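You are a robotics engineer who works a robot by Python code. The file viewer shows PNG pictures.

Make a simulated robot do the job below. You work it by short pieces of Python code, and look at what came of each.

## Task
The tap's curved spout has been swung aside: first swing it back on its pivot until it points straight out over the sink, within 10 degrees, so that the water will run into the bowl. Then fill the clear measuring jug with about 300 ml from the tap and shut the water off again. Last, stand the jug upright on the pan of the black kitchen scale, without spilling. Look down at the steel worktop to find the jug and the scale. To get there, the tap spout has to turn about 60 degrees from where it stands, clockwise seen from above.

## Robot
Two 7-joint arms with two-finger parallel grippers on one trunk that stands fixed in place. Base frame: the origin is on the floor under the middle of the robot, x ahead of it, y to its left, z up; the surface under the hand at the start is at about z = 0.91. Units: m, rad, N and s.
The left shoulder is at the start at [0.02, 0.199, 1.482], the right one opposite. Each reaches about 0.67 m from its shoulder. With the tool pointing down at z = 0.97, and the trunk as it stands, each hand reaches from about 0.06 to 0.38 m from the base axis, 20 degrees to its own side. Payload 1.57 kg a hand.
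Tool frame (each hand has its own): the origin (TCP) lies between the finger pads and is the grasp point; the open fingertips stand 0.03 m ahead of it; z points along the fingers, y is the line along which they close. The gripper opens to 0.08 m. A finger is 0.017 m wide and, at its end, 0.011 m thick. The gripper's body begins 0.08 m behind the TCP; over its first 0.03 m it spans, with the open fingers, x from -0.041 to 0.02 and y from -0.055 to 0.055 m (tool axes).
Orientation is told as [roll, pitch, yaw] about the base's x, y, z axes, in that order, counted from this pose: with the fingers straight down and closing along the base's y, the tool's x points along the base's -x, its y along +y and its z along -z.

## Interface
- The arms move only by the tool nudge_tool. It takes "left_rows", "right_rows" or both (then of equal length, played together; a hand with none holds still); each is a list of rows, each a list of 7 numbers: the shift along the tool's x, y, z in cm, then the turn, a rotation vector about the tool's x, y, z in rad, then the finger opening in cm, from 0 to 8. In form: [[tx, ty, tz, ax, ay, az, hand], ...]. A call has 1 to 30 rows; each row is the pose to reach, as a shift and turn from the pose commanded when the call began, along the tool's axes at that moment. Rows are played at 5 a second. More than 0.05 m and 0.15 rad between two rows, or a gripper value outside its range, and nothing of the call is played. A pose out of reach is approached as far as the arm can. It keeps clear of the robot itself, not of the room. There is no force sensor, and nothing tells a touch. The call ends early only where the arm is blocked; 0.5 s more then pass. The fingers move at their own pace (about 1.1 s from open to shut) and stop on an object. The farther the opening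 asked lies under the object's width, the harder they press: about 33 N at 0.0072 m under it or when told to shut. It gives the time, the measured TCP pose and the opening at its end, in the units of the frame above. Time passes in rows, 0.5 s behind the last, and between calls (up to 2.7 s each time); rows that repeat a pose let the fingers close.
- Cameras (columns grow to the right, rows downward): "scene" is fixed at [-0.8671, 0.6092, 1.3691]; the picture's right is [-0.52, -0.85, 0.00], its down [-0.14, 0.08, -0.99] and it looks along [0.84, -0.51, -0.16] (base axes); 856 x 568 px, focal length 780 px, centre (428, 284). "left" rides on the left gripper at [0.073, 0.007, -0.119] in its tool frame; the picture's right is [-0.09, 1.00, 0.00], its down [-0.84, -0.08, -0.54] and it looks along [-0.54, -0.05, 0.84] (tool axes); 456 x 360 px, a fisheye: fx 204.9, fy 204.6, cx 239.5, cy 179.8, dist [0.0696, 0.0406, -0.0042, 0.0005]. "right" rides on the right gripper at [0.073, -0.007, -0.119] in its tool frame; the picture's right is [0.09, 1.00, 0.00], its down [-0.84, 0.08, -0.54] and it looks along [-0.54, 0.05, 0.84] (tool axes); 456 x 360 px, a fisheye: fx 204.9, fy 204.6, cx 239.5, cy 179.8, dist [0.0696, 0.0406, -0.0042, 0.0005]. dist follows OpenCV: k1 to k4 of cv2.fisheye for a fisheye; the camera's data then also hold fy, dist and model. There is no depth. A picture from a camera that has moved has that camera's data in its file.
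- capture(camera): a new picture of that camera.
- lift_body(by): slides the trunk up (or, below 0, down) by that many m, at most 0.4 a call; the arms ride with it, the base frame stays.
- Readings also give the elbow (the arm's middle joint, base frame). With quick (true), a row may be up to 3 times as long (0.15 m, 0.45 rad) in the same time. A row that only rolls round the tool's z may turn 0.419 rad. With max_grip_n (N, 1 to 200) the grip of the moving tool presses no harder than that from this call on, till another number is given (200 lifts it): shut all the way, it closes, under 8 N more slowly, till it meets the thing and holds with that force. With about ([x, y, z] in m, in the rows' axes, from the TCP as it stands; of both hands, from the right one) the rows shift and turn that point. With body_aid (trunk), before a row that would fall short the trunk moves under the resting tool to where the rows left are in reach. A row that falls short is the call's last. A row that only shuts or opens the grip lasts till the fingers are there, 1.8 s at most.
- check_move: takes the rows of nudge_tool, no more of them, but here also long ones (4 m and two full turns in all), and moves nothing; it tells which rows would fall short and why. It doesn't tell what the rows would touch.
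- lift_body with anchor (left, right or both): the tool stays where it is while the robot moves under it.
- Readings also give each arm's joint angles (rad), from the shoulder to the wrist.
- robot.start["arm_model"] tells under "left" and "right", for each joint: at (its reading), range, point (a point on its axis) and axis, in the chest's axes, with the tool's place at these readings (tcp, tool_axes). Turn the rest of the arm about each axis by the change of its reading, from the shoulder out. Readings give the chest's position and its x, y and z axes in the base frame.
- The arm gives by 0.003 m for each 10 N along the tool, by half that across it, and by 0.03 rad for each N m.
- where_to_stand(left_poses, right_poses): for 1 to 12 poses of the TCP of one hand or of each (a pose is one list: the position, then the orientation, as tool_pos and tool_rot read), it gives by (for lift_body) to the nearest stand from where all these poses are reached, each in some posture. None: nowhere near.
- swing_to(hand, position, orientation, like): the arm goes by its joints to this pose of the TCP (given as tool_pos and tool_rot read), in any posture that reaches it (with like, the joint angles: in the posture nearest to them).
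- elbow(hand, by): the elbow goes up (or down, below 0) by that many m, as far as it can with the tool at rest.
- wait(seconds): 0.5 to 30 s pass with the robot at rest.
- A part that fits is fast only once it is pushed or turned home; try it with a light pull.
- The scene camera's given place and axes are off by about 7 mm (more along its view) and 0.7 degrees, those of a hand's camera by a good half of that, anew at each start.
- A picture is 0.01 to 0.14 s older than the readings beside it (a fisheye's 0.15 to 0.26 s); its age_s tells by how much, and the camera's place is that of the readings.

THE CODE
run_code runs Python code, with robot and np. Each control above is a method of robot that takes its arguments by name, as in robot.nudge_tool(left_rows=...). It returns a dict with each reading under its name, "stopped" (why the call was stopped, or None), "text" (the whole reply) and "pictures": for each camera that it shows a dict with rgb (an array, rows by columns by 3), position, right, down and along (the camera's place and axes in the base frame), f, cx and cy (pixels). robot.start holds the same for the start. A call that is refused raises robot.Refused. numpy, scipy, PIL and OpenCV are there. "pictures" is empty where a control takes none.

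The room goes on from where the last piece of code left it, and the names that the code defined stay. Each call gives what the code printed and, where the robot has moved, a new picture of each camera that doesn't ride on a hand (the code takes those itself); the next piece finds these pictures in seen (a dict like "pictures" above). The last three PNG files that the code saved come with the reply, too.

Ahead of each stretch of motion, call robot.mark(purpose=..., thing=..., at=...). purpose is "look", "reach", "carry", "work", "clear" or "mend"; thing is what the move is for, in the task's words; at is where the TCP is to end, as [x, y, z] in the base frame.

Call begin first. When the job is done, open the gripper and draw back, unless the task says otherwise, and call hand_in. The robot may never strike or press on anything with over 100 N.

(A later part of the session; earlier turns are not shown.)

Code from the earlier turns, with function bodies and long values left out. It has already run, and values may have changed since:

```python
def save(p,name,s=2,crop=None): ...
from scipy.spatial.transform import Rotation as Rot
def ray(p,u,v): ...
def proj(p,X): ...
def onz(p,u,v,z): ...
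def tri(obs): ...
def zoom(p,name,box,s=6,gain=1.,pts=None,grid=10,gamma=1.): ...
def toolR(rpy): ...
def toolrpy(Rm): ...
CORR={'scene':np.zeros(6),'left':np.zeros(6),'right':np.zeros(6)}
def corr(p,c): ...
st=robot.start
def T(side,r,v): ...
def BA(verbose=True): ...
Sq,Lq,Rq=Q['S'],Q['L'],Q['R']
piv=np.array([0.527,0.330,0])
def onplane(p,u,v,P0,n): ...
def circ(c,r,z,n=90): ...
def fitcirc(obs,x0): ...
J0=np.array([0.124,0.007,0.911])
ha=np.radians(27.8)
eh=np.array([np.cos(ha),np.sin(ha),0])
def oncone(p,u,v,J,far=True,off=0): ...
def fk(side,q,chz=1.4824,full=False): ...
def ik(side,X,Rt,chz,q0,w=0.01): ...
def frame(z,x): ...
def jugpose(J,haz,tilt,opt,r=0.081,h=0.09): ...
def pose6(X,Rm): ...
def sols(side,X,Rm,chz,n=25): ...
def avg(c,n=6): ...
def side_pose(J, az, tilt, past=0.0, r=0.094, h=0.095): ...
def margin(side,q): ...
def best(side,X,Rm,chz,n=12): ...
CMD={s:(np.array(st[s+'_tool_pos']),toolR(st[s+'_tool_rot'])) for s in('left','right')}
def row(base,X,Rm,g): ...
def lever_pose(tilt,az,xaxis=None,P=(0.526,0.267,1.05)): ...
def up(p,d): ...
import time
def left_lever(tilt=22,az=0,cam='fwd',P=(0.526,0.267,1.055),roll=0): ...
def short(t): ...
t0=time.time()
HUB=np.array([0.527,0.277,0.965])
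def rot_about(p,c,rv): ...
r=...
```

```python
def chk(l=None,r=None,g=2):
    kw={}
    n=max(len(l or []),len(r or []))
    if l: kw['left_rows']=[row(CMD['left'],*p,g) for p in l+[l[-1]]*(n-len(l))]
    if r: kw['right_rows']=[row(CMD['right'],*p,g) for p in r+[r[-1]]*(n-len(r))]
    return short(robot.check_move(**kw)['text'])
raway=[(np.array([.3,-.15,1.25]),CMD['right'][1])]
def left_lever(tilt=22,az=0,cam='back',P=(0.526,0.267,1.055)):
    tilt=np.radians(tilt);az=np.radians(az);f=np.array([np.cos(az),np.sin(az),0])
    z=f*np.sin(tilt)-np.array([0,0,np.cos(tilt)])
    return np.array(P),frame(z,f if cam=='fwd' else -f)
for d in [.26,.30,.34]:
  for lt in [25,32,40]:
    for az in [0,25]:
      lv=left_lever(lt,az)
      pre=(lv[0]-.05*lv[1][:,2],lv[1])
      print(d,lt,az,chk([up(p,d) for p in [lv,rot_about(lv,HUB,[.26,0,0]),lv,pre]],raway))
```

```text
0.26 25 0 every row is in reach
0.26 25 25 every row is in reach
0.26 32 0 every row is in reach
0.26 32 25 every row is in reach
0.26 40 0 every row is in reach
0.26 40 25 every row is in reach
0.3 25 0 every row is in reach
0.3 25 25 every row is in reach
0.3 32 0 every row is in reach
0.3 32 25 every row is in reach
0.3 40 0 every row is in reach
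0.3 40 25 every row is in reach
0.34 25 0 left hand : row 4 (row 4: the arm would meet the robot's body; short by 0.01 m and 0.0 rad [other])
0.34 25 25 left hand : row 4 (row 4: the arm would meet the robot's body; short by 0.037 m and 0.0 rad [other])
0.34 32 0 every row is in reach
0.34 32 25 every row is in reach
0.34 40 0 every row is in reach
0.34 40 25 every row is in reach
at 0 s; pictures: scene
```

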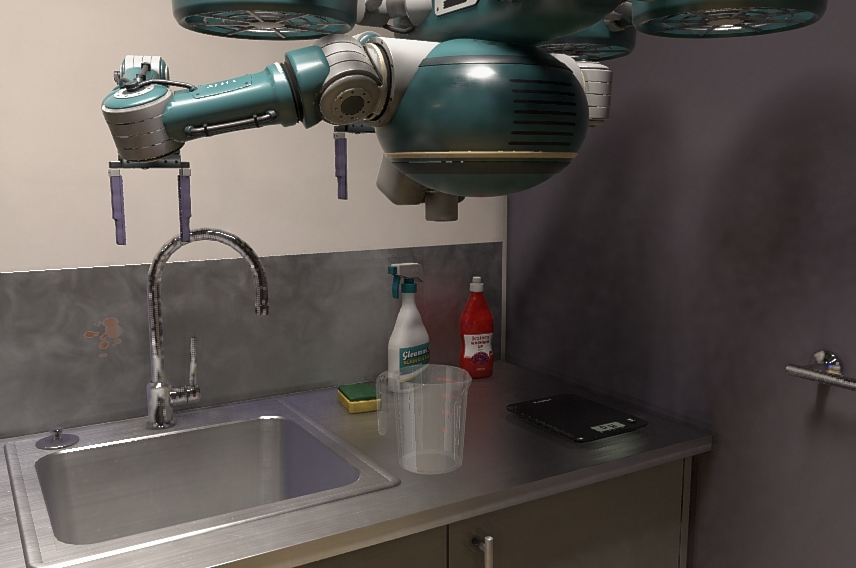

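```python
def spout_pose(ang,r=0.155,z=1.228,tilt=0,back=0):
    a=np.radians(ang); e=np.array([-np.cos(a),-np.sin(a),0]); t=np.radians(tilt)
    zz=-e*np.sin(t)-np.array([0,0,np.cos(t)])
    return piv+e*r+[0,0,z]-back*zz,frame(zz,-e)
for tilt in [0,10,20]:
    print(tilt,chk([spout_pose(60,tilt=tilt,back=.07),spout_pose(60,tilt=tilt),spout_pose(30,tilt=tilt),spout_pose(0,tilt=tilt),spout_pose(0,tilt=tilt,back=.07)]))
for tl,jz,d in [(60,.94,.28),(60,.92,.30),(60,.90,.32)]:
  for lt,laz in [(25,15),(32,15),(32,25),(40,25)]:
    az=53;tau=np.radians(tl)
    pk=side_pose(J0,ha+np.pi/2,tau,.01); mid=side_pose([.25,.14,.94],np.radians(85),tau,.01); fl=side_pose([.333,.305,jz],np.radians(az),tau,.01)
    lv=left_lever(lt,laz,'fwd')
    pre=(lv[0]-.06*lv[1][:,2],lv[1])
    w=(np.array([.36,.40,1.36]),toolR([0,0,-2.0]))
    print(tl,jz,d,lt,laz,chk([w]*4+[up(p,d) for p in [pre,lv,rot_about(lv,HUB,[.13,0,0]),rot_about(lv,HUB,[.26,0,0]),rot_about(lv,HUB,[.4,0,0])]],[up(pk,.15),up(mid,.15),up(mid,d),up(fl,d)]))
```

```text
0 every row is in reach
10 every row is in reach
20 every row is in reach
60 0.94 0.28 25 15 left hand : row 9 (row 9: the arm would meet the other arm; short by 0.011 m and 0.157 rad [other])
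60 0.94 0.28 32 15 left hand : row 8, 9 (row 8: the arm would meet the other arm; short by 0.004 m and 0.035 rad [other])
60 0.94 0.28 32 25 left hand : row 8, 9 (row 8: the arm would meet the other arm; short by 0.009 m and 0.087 rad [other])
60 0.94 0.28 40 25 left hand : row 7, 8, 9 (row 7: the arm would meet the other arm; short by 0.007 m and 0.07 rad [other])
60 0.92 0.3 25 15 every row is in reach
60 0.92 0.3 32 15 left hand : row 9 (row 9: the arm would meet the other arm; short by 0.011 m and 0.157 rad [other])
60 0.92 0.3 32 25 left hand : row 8, 9 (row 8: the arm would meet the other arm; short by 0.003 m and 0.035 rad [other])
60 0.92 0.3 40 25 left hand : row 8, 9 (row 8: the arm would meet the other arm; short by 0.014 m and 0.157 rad [other])
60 0.9 0.32 25 15 left hand : row 9 (row 9: the arm would meet the other arm; short by 0.005 m and 0.07 rad [other])
60 0.9 0.32 32 15 every row is in reach
60 0.9 0.32 32 25 left hand : row 9 (row 9: the arm would meet the other arm; short by 0.012 m and 0.175 rad [other])
60 0.9 0.32 40 25 left hand : row 5, 8, 9 (row 5: the arm would meet the robot's body; short by 0.121 m and 0.646 rad [other])
at 0 s; pictures: scene
```

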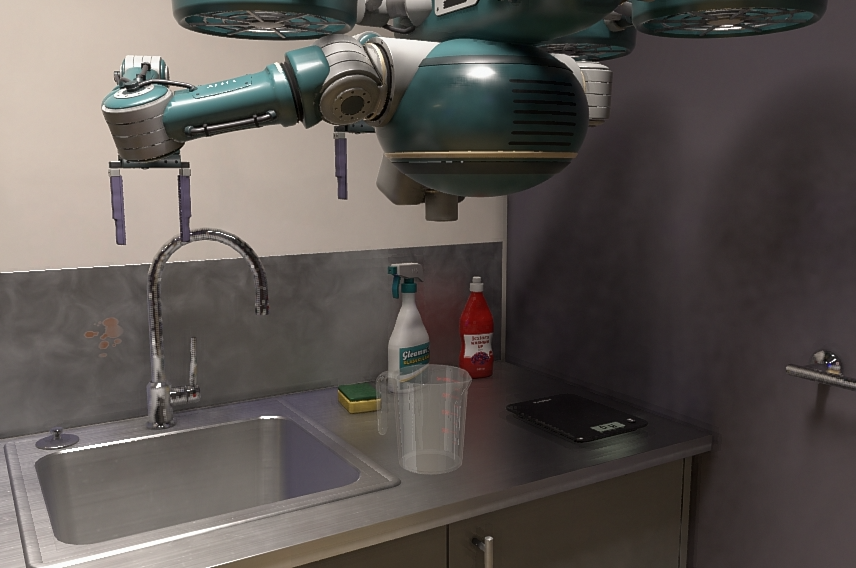

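```python
tau=np.radians(60)
SC=np.array([.16,-.313,.928])
def sp(J,az): return side_pose(J,np.radians(az),tau,.01)
pk=sp(J0,117.8); 
for d2 in [.05,.1,.15]:
  for az in [-35,-50,-65]:
    seq=[up(pk,.13),up(sp([.25,.14,.94],85),.13),up(sp([.25,.14,.94],75),.3),up(sp([.333,.305,.92],53),.3),up(sp([.27,.12,.95],55),.3),up(sp([.27,.12,.95],55),d2),
         up(sp([.28,-.06,.96],20),d2),up(sp([.23,-.22,.96],-15),d2),up(sp(SC+[0,0,.03],az),d2),up(sp(SC,az),d2)]
    X,Rm=sp(SC,az); seq.append(up((X-.07*Rm[:,2],Rm),d2))
    print(d2,az,chk([(np.array([.36,.40,1.36]),CMD['left'][1])],seq),(X-.21*Rm[:,2]).round(3))
```

```text
0.05 -35 right hand : row 8, 9, 10, 11 (row 8: joint 3, 5 at its end (1 is at the shoulder); short by 0.03 m and 0.855 rad [other]) [-0.05  -0.281  1.133]
0.05 -50 right hand : row 8, 9, 10, 11 (row 8: joint 3, 5 at its end (1 is at the shoulder); short by 0.03 m and 0.855 rad [other]) [-0.034 -0.227  1.133]
0.05 -65 right hand : row 8, 9, 10, 11 (row 8: joint 3, 5 at its end (1 is at the shoulder); short by 0.03 m and 0.855 rad [other]) [-0.006 -0.18   1.133]
0.1 -35 right hand : row 8, 9, 10, 11 (row 8: joint 3, 6 at its end (1 is at the shoulder); short by 0.031 m and 0.942 rad [other]) [-0.05  -0.281  1.133]
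0.1 -50 right hand : row 8, 9, 10, 11 (row 8: joint 3, 6 at its end (1 is at the shoulder); short by 0.031 m and 0.942 rad [other]) [-0.034 -0.227  1.133]
0.1 -65 right hand : row 8, 9, 10, 11 (row 8: joint 3, 6 at its end (1 is at the shoulder); short by 0.031 m and 0.942 rad [other]) [-0.006 -0.18   1.133]
0.15 -35 right hand : row 8, 9, 10, 11 (row 8: joint 4 at its end (1 is at the shoulder); short by 0.047 m and 1.379 rad [other]) [-0.05  -0.281  1.133]
0.15 -50 right hand : row 8, 9, 10, 11 (row 8: joint 4 at its end (1 is at the shoulder); short by 0.047 m and 1.379 rad; the last pose is in reach with the trunk moved by 0.05 m) [-0.034 -0.227  1.133]
0.15 -65 right hand : row 8, 9, 10, 11 (row 8: joint 4 at its end (1 is at the shoulder); short by 0.047 m and 1.379 rad; the last pose is in reach with the trunk moved by 0.05 m) [-0.006 -0.18   1.133]
at 0 s; pictures: scene
```

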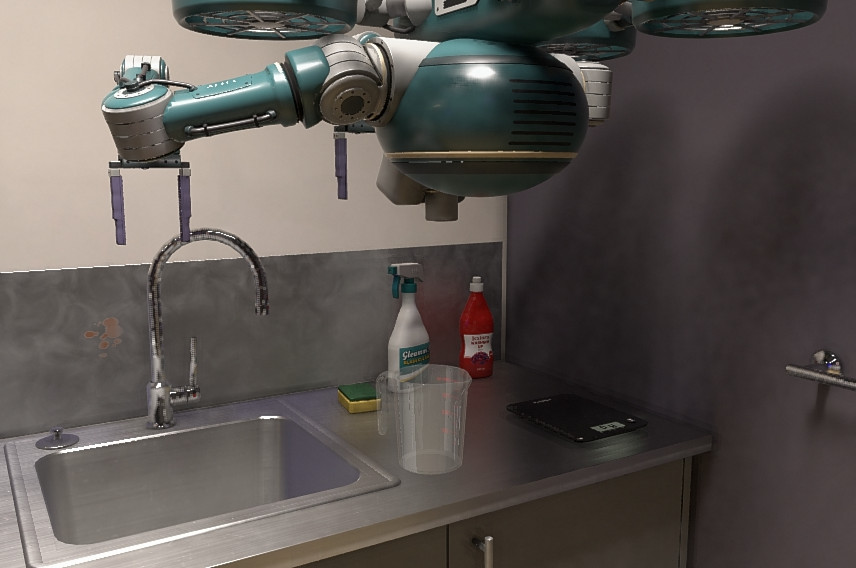

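```python
for d2 in [.1,.14,.18]:
  for az in [135,150,165]:
    seq=[up(pk,.13),up(sp([.25,.14,.94],85),.13),up(sp([.25,.14,.94],75),.3),up(sp([.333,.305,.92],53),.3),up(sp([.25,.14,.95],75),.3),up(sp([.25,.14,.95],75),d2),
         up(sp([.19,0,.955],105),d2),up(sp([.165,-.17,.955],az-12),d2),up(sp(SC+[0,0,.03],az),d2),up(sp(SC,az),d2)]
    X,Rm=sp(SC,az); seq.append(up((X-.055*Rm[:,2],Rm),d2)); seq.append(up((X-.055*Rm[:,2]+[0,.03,.1],Rm),d2))
    print(d2,az,chk([(np.array([.36,.40,1.36]),CMD['left'][1])],seq),(X-.21*Rm[:,2]).round(3))
print(onz(Sq,408,387,.912),onz(Lq,84,178,.912),onz(Sq,476,374,.912))
```

```text
0.1 135 right hand : row 11, 12 (row 11: joint 6 at its end (1 is at the shoulder); short by 0.042 m and 0.0 rad [other]) [ 0.361 -0.381  1.133]
0.1 150 right hand : row 11 (row 11: joint 6 at its end (1 is at the shoulder); short by 0.025 m and 0.0 rad [other]) [ 0.372 -0.327  1.133]
0.1 165 every row is in reach [ 0.368 -0.272  1.133]
0.14 135 right hand : row 11 (row 11: joint 6 at its end (1 is at the shoulder); short by 0.008 m and 0.0 rad [other]) [ 0.361 -0.381  1.133]
0.14 150 every row is in reach [ 0.372 -0.327  1.133]
0.14 165 every row is in reach [ 0.368 -0.272  1.133]
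0.18 135 every row is in reach [ 0.361 -0.381  1.133]
0.18 150 every row is in reach [ 0.372 -0.327  1.133]
0.18 165 right hand : row 12 (row 12: the arm would meet the robot's body; short by 0.008 m and 0.0 rad; the last pose is in reach with the trunk moved by 0.05 m) [ 0.368 -0.272  1.133]
[ 0.5029 -0.1711  0.912 ] [ 0.499  -0.1699  0.912 ] [ 0.5125 -0.3524  0.912 ]
at 0 s; pictures: scene
```

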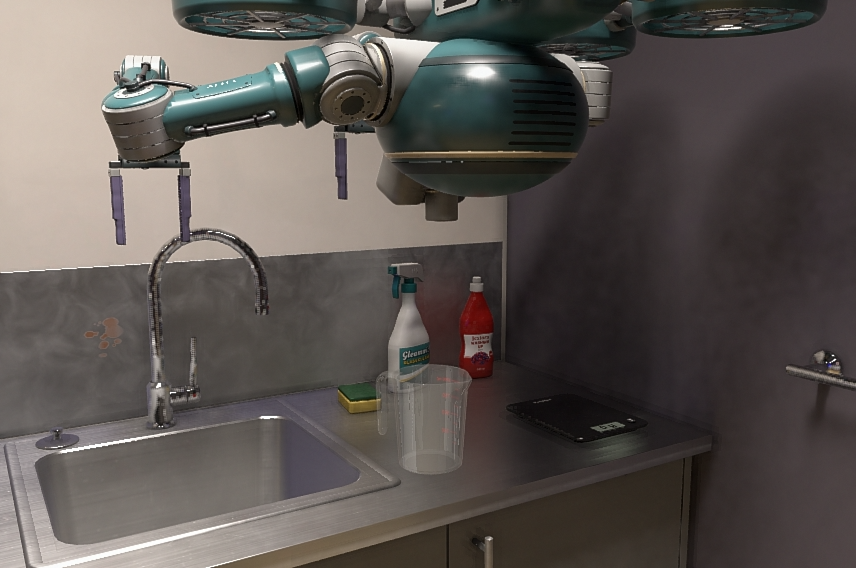

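```python
from scipy.interpolate import PchipInterpolator
from scipy.spatial.transform import Slerp
GR={'left':8.,'right':8.}
LAST=dict(robot.start)
def curve(side,wps,gs=None):
    P_=[CMD[side]]+list(wps); g=[GR[side]]+(list(gs) if gs is not None else [GR[side]]*len(wps))
    return P_,g
def sample(side,wps,gs=None,v=.035,w=.125,n=None,ramp=2.5):
    P_,g=curve(side,wps,gs)
    ds=[max(np.linalg.norm(b[0]-a[0])/v,Rot.from_matrix(a[1].T@b[1]).magnitude()/w,.3) for a,b in zip(P_[:-1],P_[1:])]
    s=np.r_[0,np.cumsum(ds)]
    fx=PchipInterpolator(s,np.array([p[0] for p in P_])); sl=Slerp(s,Rot.from_matrix(np.array([p[1] for p in P_])))
    if n is None: n=int(np.ceil(s[-1]+ramp))
    t=(np.arange(n)+.5); vel=np.minimum(1,np.minimum(t,n-t)/ramp); u=np.cumsum(vel); u=np.clip(u/u[-1]*s[-1],0,s[-1])
    return [(fx(k),sl(k).as_matrix(),float(np.interp(k,s,g))) for k in u]
def torows(side,seq): return [row(CMD[side],*p) for p in seq]
def steps(side,seq):
    P_=[CMD[side]]+seq
    return len(seq),round(max(np.linalg.norm(b[0]-a[0]) for a,b in zip(P_[:-1],P_[1:])),3),round(max(Rot.from_matrix(a[1].T@b[1]).magnitude() for a,b in zip(P_[:-1],P_[1:])),3)
def rep(r):
    global LAST
    LAST=r
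    print('t',r.get('time_s'),'stopped',r['stopped'],'chest',r.get('chest position'))
    for s in('left','right'):
        X=np.array(r[s+'_tool_pos']);Rm=toolR(r[s+'_tool_rot'])
        print(s,X,'err mm',(1000*(X-CMD[s][0])).round(1),'rot err',Rot.from_matrix(Rm@CMD[s][1].T).as_rotvec().round(3),'w',r[s+'_width'],'q',r[s+'_joint angles'],'elbow',r[s+'_elbow'])
def play(l=None,r=None,check=True,dry=False,quiet=False,**kw):
    n=max(len(l or []),len(r or [])); a={}
    if l: l=l+[l[-1]]*(n-len(l)); a['left_rows']=torows('left',l)
    if r: r=r+[r[-1]]*(n-len(r)); a['right_rows']=torows('right',r)
    if check or dry:
        c=robot.check_move(**a)['text']
        if dry or 'every row is in reach' not in c:
            print('CHECK',c,[steps(s,q) for s,q in(('left',l),('right',r)) if q]); return None
    o=robot.nudge_tool(**a,**kw)
    for s,q in(('left',l),('right',r)):
        if q: CMD[s]=(q[-1][0].copy(),q[-1][1].copy()); GR[s]=q[-1][2]
    if not quiet or o['stopped']: rep(o)
    if o['stopped']: print(o['text'])
    return o
def cap(c):
    p=robot.capture(camera=c)['pictures'][c]; return corr(p,CORR[c])
def spout_pts(ang):
    a=np.radians(ang); e=np.array([-np.cos(a),-np.sin(a),0])
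    t=np.linspace(0,np.pi,25)
    return np.array([piv+[0,0,z] for z in np.arange(.92,1.16,.02)]+[piv+e*(.0945-.0945*np.cos(k))+[0,0,1.163+.0945*np.sin(k)] for k in t]+[piv+e*.189+[0,0,z] for z in(1.145,1.13,1.116)])
G=lambda a,b=0:spout_pose(a,r=.153,z=1.236,tilt=10,back=b)
pre=G(60.2,.066)
seq=sample('left',[(np.array([.375,.285,1.315]),toolR([0,0,-1.1])),pre],[6.5,5.5])
print(steps('left',seq),pre[0])
robot.mark(purpose='reach',thing='tap spout',at=G(60.2)[0].tolist())
o=play(l=seq)
if o:
    L1=cap('left'); zoom(L1,'a.png',(0,0,456,360),3,1.2,pts=proj(L1,spout_pts(60.2)),grid=20)
```

```text
(20, np.float64(0.015), 0.12) [0.4453 0.1873 1.301 ]
t 4.8 stopped None chest [-0.001, 0.0006, 1.4879]
left [0.4443 0.1881 1.3015] err mm [-1.   0.8  0.5] rot err [ 0.001 -0.005 -0.003] w 0.0551 q [1.471, 0.452, -1.3, 1.208, 1.225, -1.78, -1.4] elbow [0.2481, 0.2823, 1.4736]
right [0.2951 0.0248 1.3515] err mm [0. 0. 0.] rot err [0. 0. 0.] w 0.0798 q [1.616, 0.058, -1.319, 1.578, -1.524, 1.824, -1.609] elbow [0.2583, -0.1856, 1.5069]
at 5 s; pictures: scene, a.png
```

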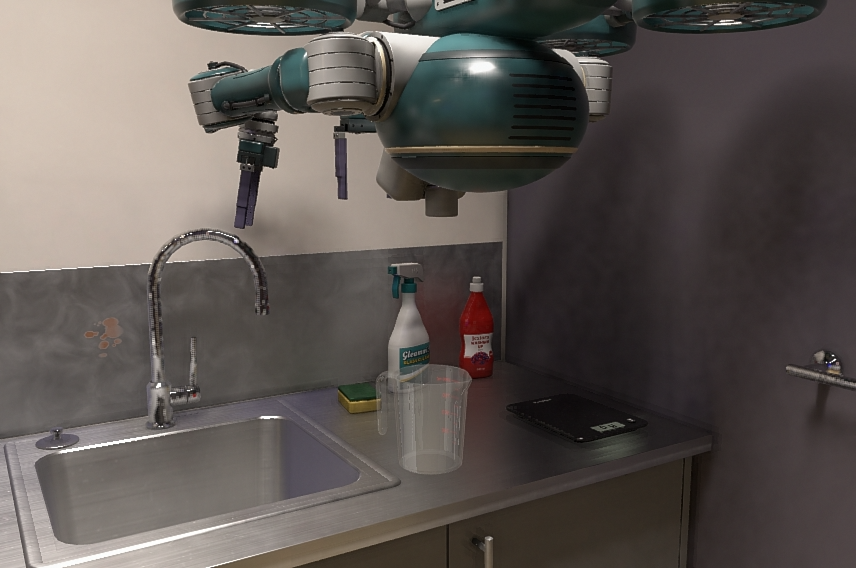

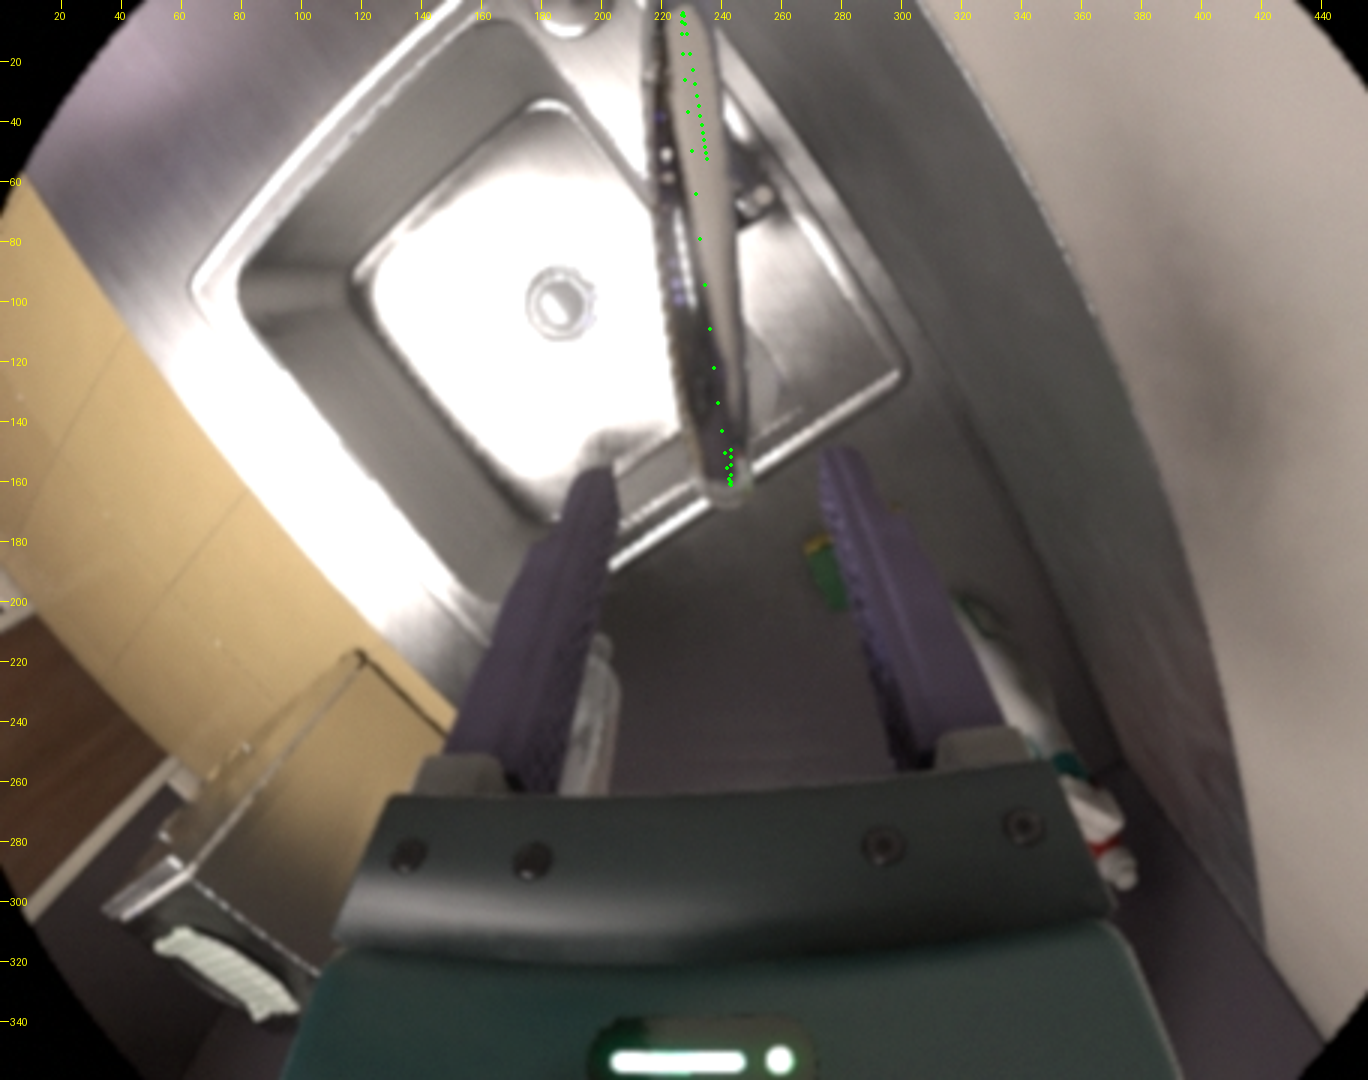

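```python
seq=sample('left',[G(60.2,.03),G(60.2)],[4.5,3.4],v=.02,ramp=1.5)
seq+=[(*G(60.2),1.5)]
sw=[(*G(a),1.5) for a in 60.2-(60.2-1.5)*(1-np.cos(np.linspace(0,np.pi,15)[1:]))/2]
print(robot.check_move(left_rows=torows('left',seq+sw))['text'],steps('left',seq+sw))
robot.mark(purpose='reach',thing='tap spout',at=G(60.2)[0].tolist())
o=play(l=seq)
if o and 0.014<o['left_width']<0.026:
    robot.mark(purpose='work',thing='tap spout',at=G(1.5)[0].tolist())
    o=play(l=sw)
    L2=cap('left'); zoom(L2,'a.png',(0,0,456,360),3,1.2,pts=proj(L2,spout_pts(1.5)),grid=20)
    S2=cap('scene'); zoom(S2,'b.png',(100,180,300,445),4,1.3,pts=proj(S2,spout_pts(1.5)))
```

```text
every row is in reach (20, np.float64(0.018), 0.114)
t 6.8 stopped None chest [-0.0011, 0.0007, 1.4879]
left [0.4505 0.1954 1.2346] err mm [-0.5 -1.8 -1.4] rot err [ 0.003  0.004 -0.002] w 0.023 q [1.339, 0.447, -1.337, 1.131, 1.15, -1.627, -1.445] elbow [0.2416, 0.2794, 1.4418]
right [0.295  0.0249 1.3514] err mm [-0.1  0.1 -0.1] rot err [0. 0. 0.] w 0.0798 q [1.616, 0.058, -1.321, 1.578, -1.524, 1.824, -1.609] elbow [0.2583, -0.1856, 1.5069]
t 9.9 stopped None chest [-0.0012, 0.0006, 1.4878]
left [0.3722 0.3262 1.2355] err mm [-1.9  0.2 -0.5] rot err [-0.01  -0.001 -0.005] w 0.023 q [1.21, 1.178, -1.29, 1.695, 1.347, -1.377, -2.611] elbow [0.1298, 0.411, 1.4553]
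right [0.2949 0.0248 1.3514] err mm [-0.2  0.  -0.1] rot err [0. 0. 0.] w 0.0798 q [1.616, 0.058, -1.319, 1.578, -1.524, 1.824, -1.609] elbow [0.2583, -0.1856, 1.5069]
at 10 s; pictures: scene, a.png, b.png
```

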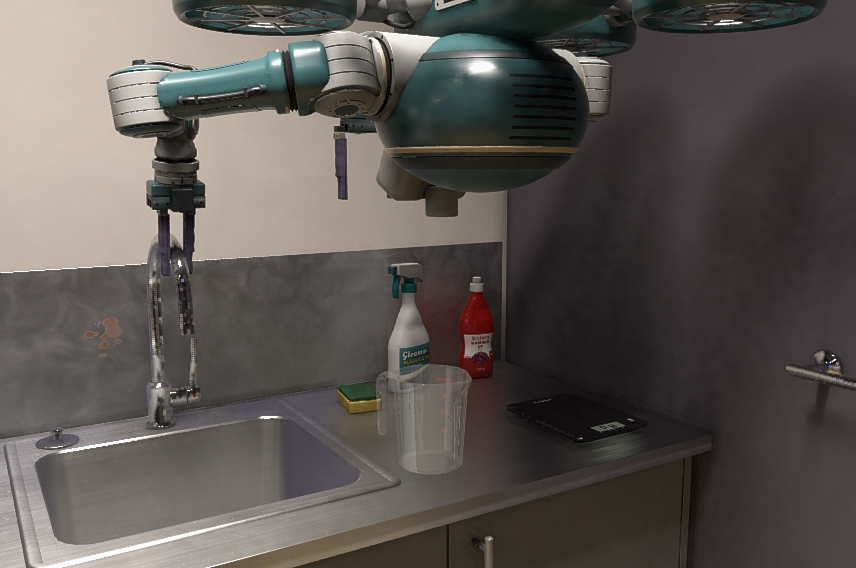

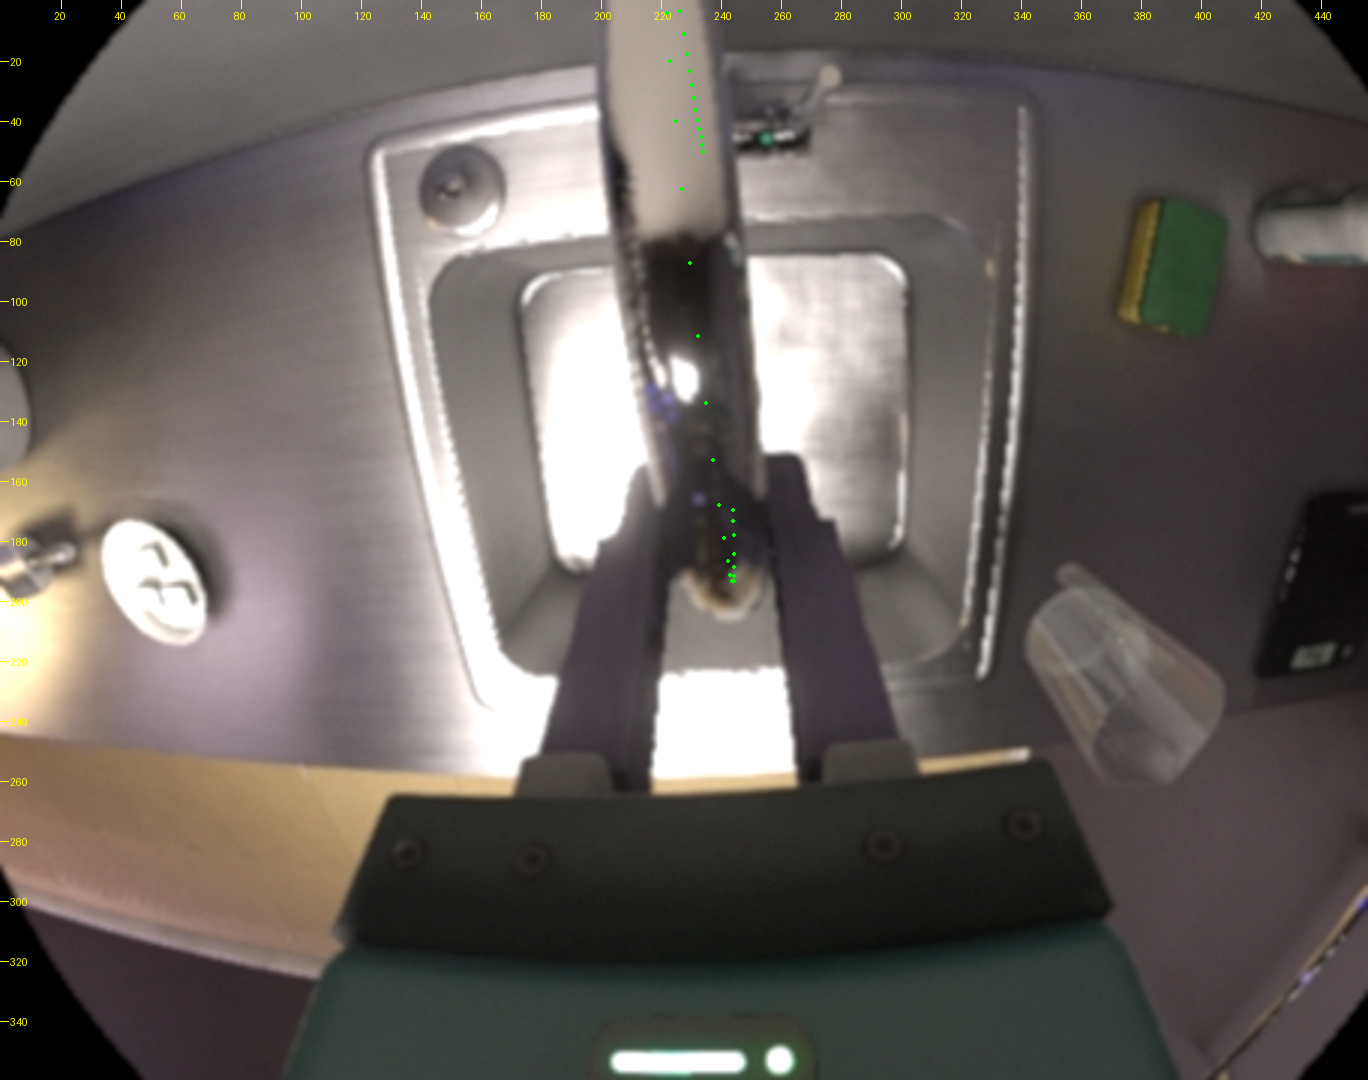

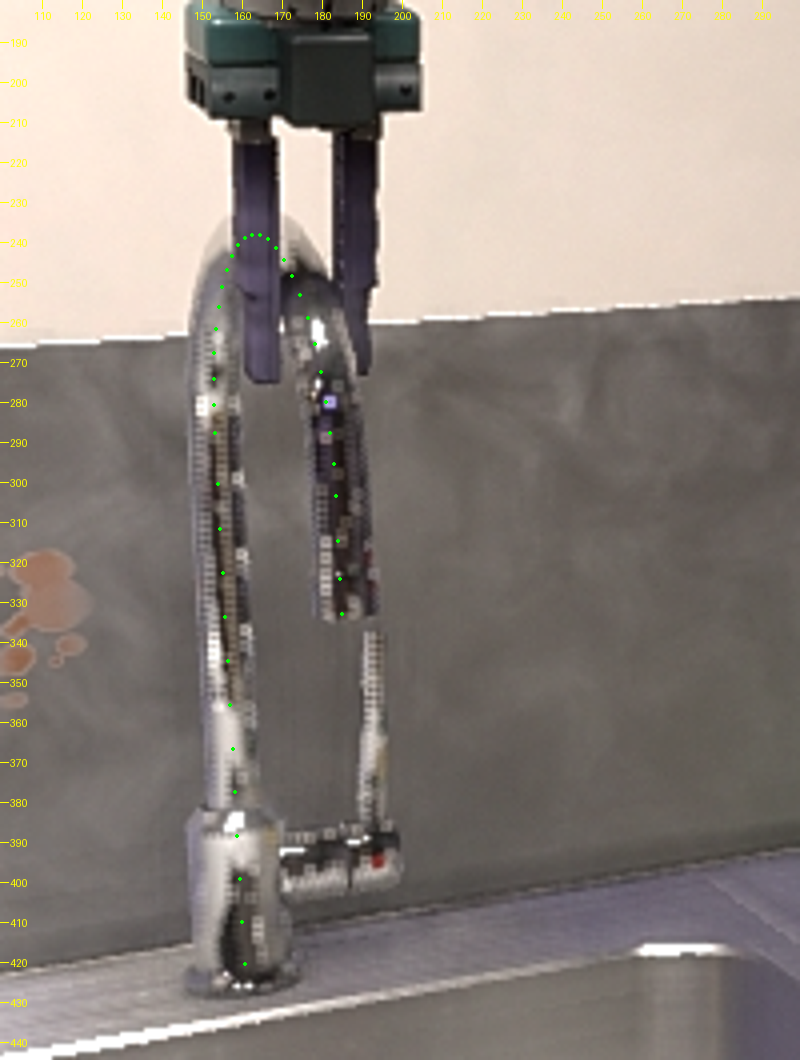

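```python
print('lever tip',tri([(Sq,193,337),(Lq,201,209),(L1,253.7,65),(L2,276,25)]))
print('drain',tri([(Lq,226,89.3),(Rq,322.3,101),(L1,186,100.7)]))
print('sink rim',[onz(L2,*uv,.915).round(3) for uv in [(126,50),(162,234),(340,37),(327,224)]])
def sp(J,az,past=.006): return side_pose(J,np.radians(az),tau,past)
def back(p,d): return p[0]-d*p[1][:,2],p[1]
pk=sp(J0,117.8)
lv=left_lever(25,18,'fwd')
lw=up(back(lv,.07),.175)
print(lw[0])
lseq=[(*CMD['left'],4.2)]+sample('left',[G(1.5,.055),(np.array([.42,.30,1.315]),Slerp([0,1],Rot.from_matrix([G(1.5)[1],lw[1]]))(.45).as_matrix()),lw],[4.2,4.2,3.2],v=.022)
lseq=[(a,b,max(g,4.2) if i<7 else g) for i,(a,b,g) in enumerate(lseq)]
rpre=up(back(pk,.07),.13)
rseq=sample('right',[rpre],[3.2],w=.12,n=len(lseq))
print(len(lseq),steps('right',rseq),[np.round(p[0],3).tolist()+[round(p[2],1)] for p in lseq])
play(lseq,rseq,dry=True)
zoom(L2,'a.png',(320,170,430,280),9,1.8,pts=proj(L2,np.r_[circ(J0,.059,1.054,30),circ(J0,.0494,.911,30),[J0+eh*.093+[0,0,z] for z in np.arange(.03,.13,.01)]]))
```

```text
lever tip (array([0.5254, 0.2665, 1.0669]), [array([-0.5,  0.1]), array([0.2, 0. ]), array([-0.1, -0. ]), array([1.2, 0.1])])
drain (array([0.3225, 0.3328, 0.7415]), [array([1.1, 0.1]), array([-0. ,  0.4]), array([0.2, 1.2])])
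sink rim [array([0.565, 0.565, 0.915]), array([0.089, 0.572, 0.915]), array([0.554, 0.102, 0.915]), array([0.092, 0.107, 0.915])]
[0.4979 0.2579 1.2934]
14 (14, np.float64(0.016), 0.127) [[0.374, 0.326, 1.236, 4.2], [0.372, 0.326, 1.241, 4.2], [0.368, 0.326, 1.255, 4.2], [0.365, 0.326, 1.276, 4.2], [0.365, 0.326, 1.291, 4.2], [0.374, 0.321, 1.302, 4.2], [0.394, 0.312, 1.31, 4.2], [0.416, 0.302, 1.315, 4.2], [0.433, 0.294, 1.315, 4.0], [0.45, 0.285, 1.313, 3.8], [0.467, 0.275, 1.309, 3.6], [0.484, 0.266, 1.302, 3.4], [0.494, 0.26, 1.296, 3.2], [0.498, 0.258, 1.293, 3.2]]
CHECK every row is in reach [(14, np.float64(0.024), 0.053), (14, np.float64(0.016), 0.127)]
at 10 s; pictures: scene, a.png
```

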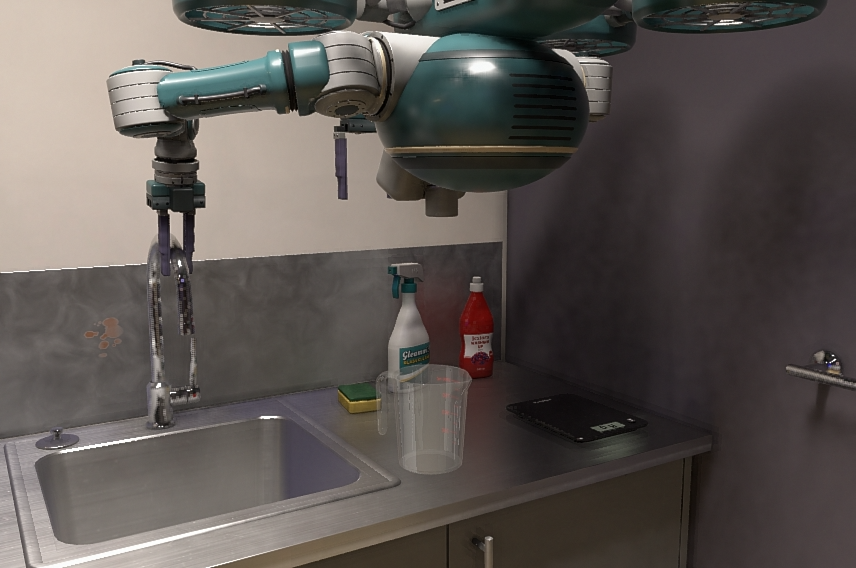

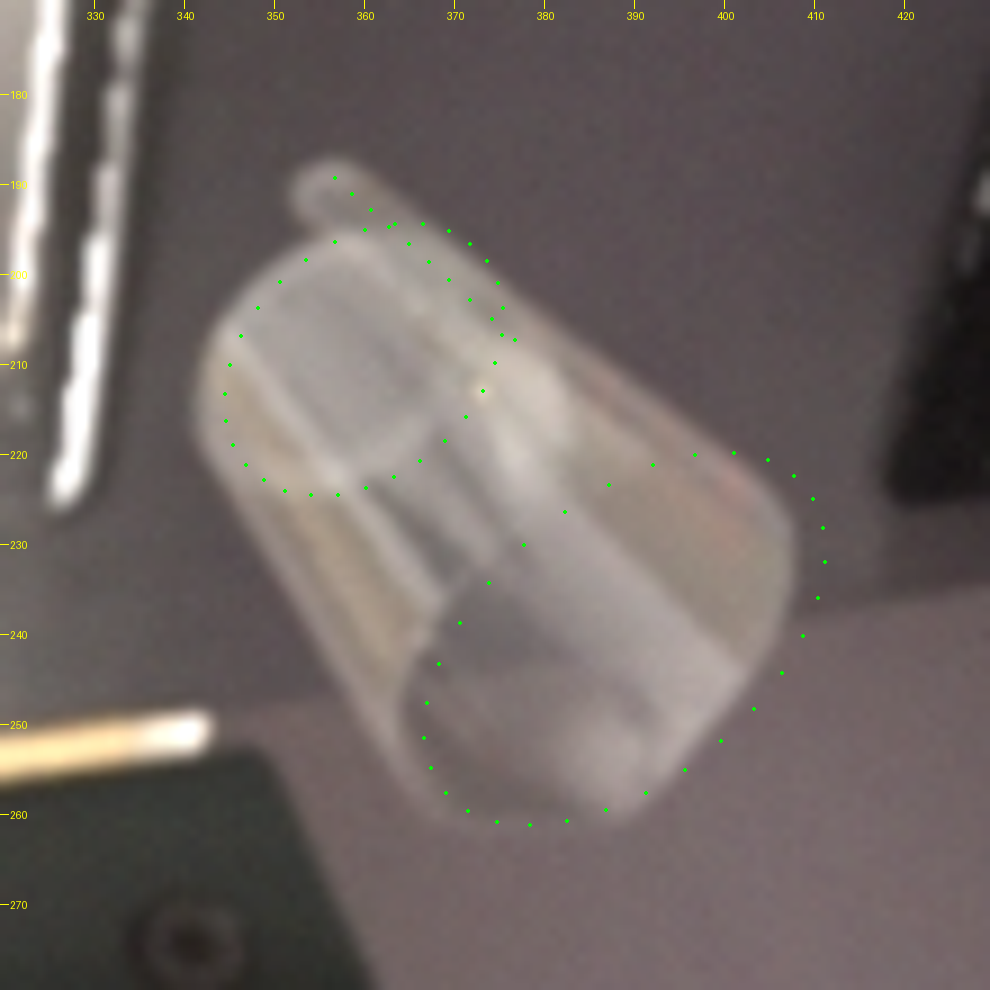

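```python
midR=Slerp([0,1],Rot.from_matrix([G(1.5)[1],lw[1]]))(.45).as_matrix()
lseq=[(*CMD['left'],4.2)]+sample('left',[G(1.5,.062),(np.array([.42,.298,1.325]),midR),lw],[4.2,4.2,3.2],v=.024)
lseq=[(a,b,max(g,4.2) if i<8 else g) for i,(a,b,g) in enumerate(lseq)]
rseq=[(*CMD['right'],8.)]+sample('right',[rpre],[3.2],w=.12,n=len(lseq)-1)
print(steps('right',rseq))
robot.mark(purpose='reach',thing='measuring jug',at=pk[0].tolist())
o=play(lseq,rseq)
if o and not o['stopped']:
    o=robot.lift_body(by=-.13,anchor='left'); CMD['right']=up(CMD['right'],-.13); rep(o)
    R1=cap('right')
    def jug_pts(J,haz,Rj=np.eye(3)):
        e=np.array([np.cos(haz),np.sin(haz),0]);n_=np.cross([0,0,1],e)
        p=np.r_[circ([0,0],.059,.143,40),circ([0,0],.0494,0,40),[e*.094+n_*t+[0,0,z] for z in np.arange(.035,.13,.01) for t in(-.012,.012)]]
        return np.array(J)+p@Rj.T
    zoom(R1,'a.png',(0,0,456,360),3,1.5,pts=proj(R1,jug_pts(J0,ha)),grid=20)
```

```text
(13, np.float64(0.02), 0.153)
Traceback (most recent call last):
  File "code23", line 8, in <module>
    o=play(lseq,rseq)
  File "code20", line 36, in play
    o=robot.nudge_tool(**a,**kw)
Refused: row 4 steps farther than a row can; nothing moved
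at 10 s; pictures: scene
```

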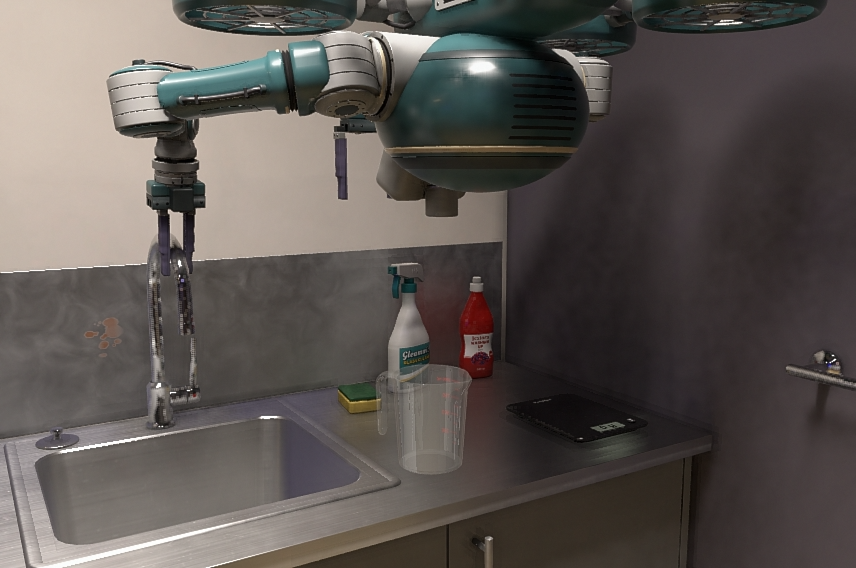

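```python
lseq=[(*CMD['left'],4.2)]+sample('left',[G(1.5,.062),(np.array([.42,.298,1.325]),midR),lw],[4.2,4.2,3.2],v=.024,n=14)
lseq=[(a,b,max(g,4.2) if i<9 else g) for i,(a,b,g) in enumerate(lseq)]
rseq=[(*CMD['right'],8.)]+sample('right',[rpre],[3.2],w=.12,n=14)
print(steps('right',rseq))
def jug_pts(J,haz,Rj=np.eye(3)):
    e=np.array([np.cos(haz),np.sin(haz),0]);n_=np.cross([0,0,1],e)
    p=np.r_[circ([0,0],.059,.143,40),circ([0,0],.0494,0,40),[e*.094+n_*t+[0,0,z] for z in np.arange(.035,.13,.01) for t in(-.012,.012)]]
    return np.array(J)+p@Rj.T
robot.mark(purpose='reach',thing='measuring jug',at=pk[0].tolist())
o=play(lseq,rseq)
if o and not o['stopped']:
    o=robot.lift_body(by=-.13,anchor='left'); CMD['right']=up(CMD['right'],-.13); rep(o)
    R1=cap('right')
    zoom(R1,'a.png',(0,0,456,360),3,1.5,pts=proj(R1,jug_pts(J0,ha)),grid=20)
```

```text
(15, np.float64(0.016), 0.127)
t 14.0 stopped None chest [-0.0011, 0.0002, 1.4927]
left [0.4968 0.2594 1.2931] err mm [-1.1  1.5 -0.3] rot err [ 0.003 -0.005  0.002] w 0.0365 q [1.393, 0.707, -1.307, 1.339, 1.054, -1.412, -2.215] elbow [0.2148, 0.3332, 1.4605]
right [ 0.2388 -0.0066  1.1735] err mm [ 1.   0.8 -0.5] rot err [0.002 0.005 0.001] w 0.0325 q [0.768, 0.607, -1.281, 1.494, -1.098, 1.122, -1.6] elbow [0.1712, -0.3144, 1.3454]
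t 15.9 stopped None chest [-0.0002, 0.0003, 1.4087]
left [0.4967 0.259  1.2933] err mm [-1.2  1.1 -0.1] rot err [ 0.003 -0.006  0.002] w 0.0323 q [1.587, 0.674, -1.271, 1.283, 1.147, -1.588, -2.283] elbow [0.2197, 0.33, 1.4189]
right [ 0.2385 -0.0073  1.0903] err mm [ 0.7  0.1 46.3] rot err [0.003 0.005 0.002] w 0.0325 q [0.764, 0.609, -1.278, 1.499, -1.101, 1.124, -1.597] elbow [0.1695, -0.3147, 1.2611]
at 16 s; pictures: scene, a.png
```

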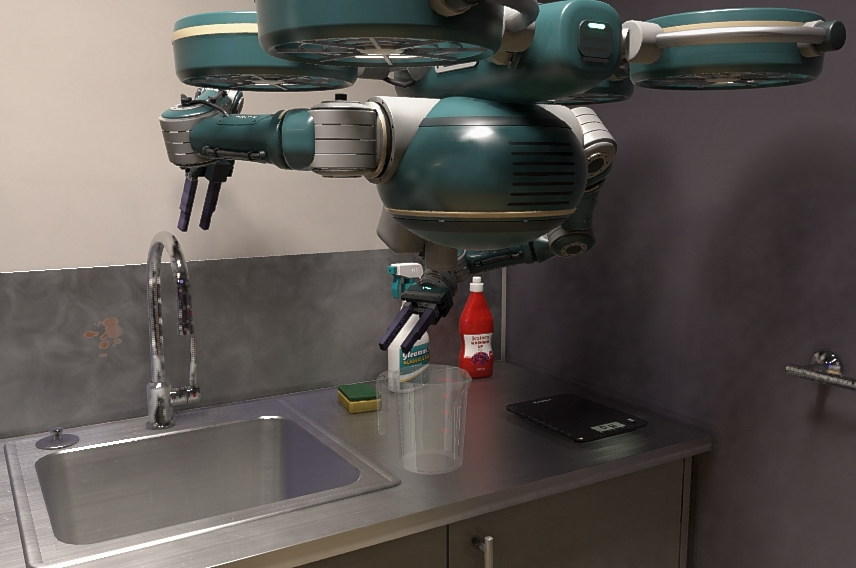

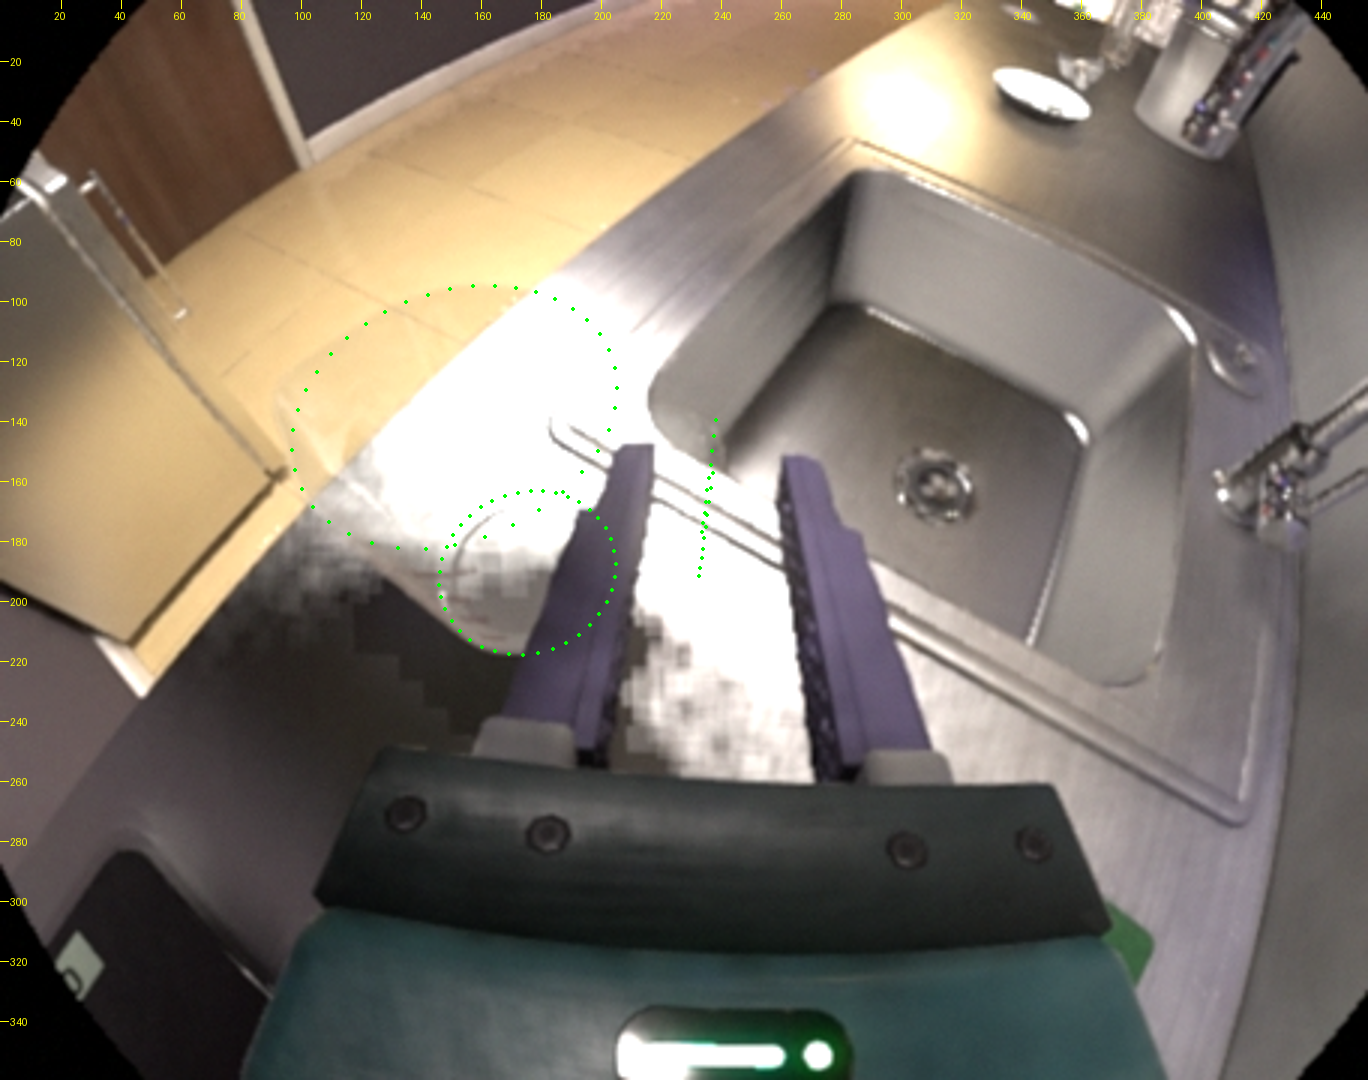

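```python
print(o['text'])
CMD['right']=up(CMD['right'],.0463+.0004)
zoom(R1,'a.png',(170,90,280,230),8,1.0,gamma=2.5,pts=proj(R1,jug_pts(J0,ha)))
zoom(R1,'b.png',(80,80,280,240),6,1.0,gamma=1.5)
L3=cap('left'); zoom(L3,'c.png',(0,0,456,360),3,1.3,grid=20,pts=proj(L3,np.r_[jug_pts(J0,ha),[[.5254,.2665,1.067]]]))
```

```text
time_s: 15.9
left_tool_pos: [0.4967, 0.259, 1.2933]
left_tool_rot: [-0.001, 0.443, -2.826]
left_width: 0.0323
left_joint angles: [1.587, 0.674, -1.271, 1.283, 1.147, -1.588, -2.283]
left_elbow: [0.2197, 0.33, 1.4189]
left hand out of reach, approached as far as the arm can: row 1
right_tool_pos: [0.2385, -0.0073, 1.0903]
right_tool_rot: [-0.006, 1.052, -1.089]
right_width: 0.0325
right_joint angles: [0.764, 0.609, -1.278, 1.499, -1.101, 1.124, -1.597]
right_elbow: [0.1695, -0.3147, 1.2611]
trunk travel left (down, up): [-0.781, 0.459]
chest position: [-0.0002, 0.0003, 1.4087]
chest axes: [[1.0, 0.0, 0.0], [0.0, 1.0, 0.0], [0.0, 0.0, 1.0]]
at 16 s; pictures: a.png, b.png, c.png
```

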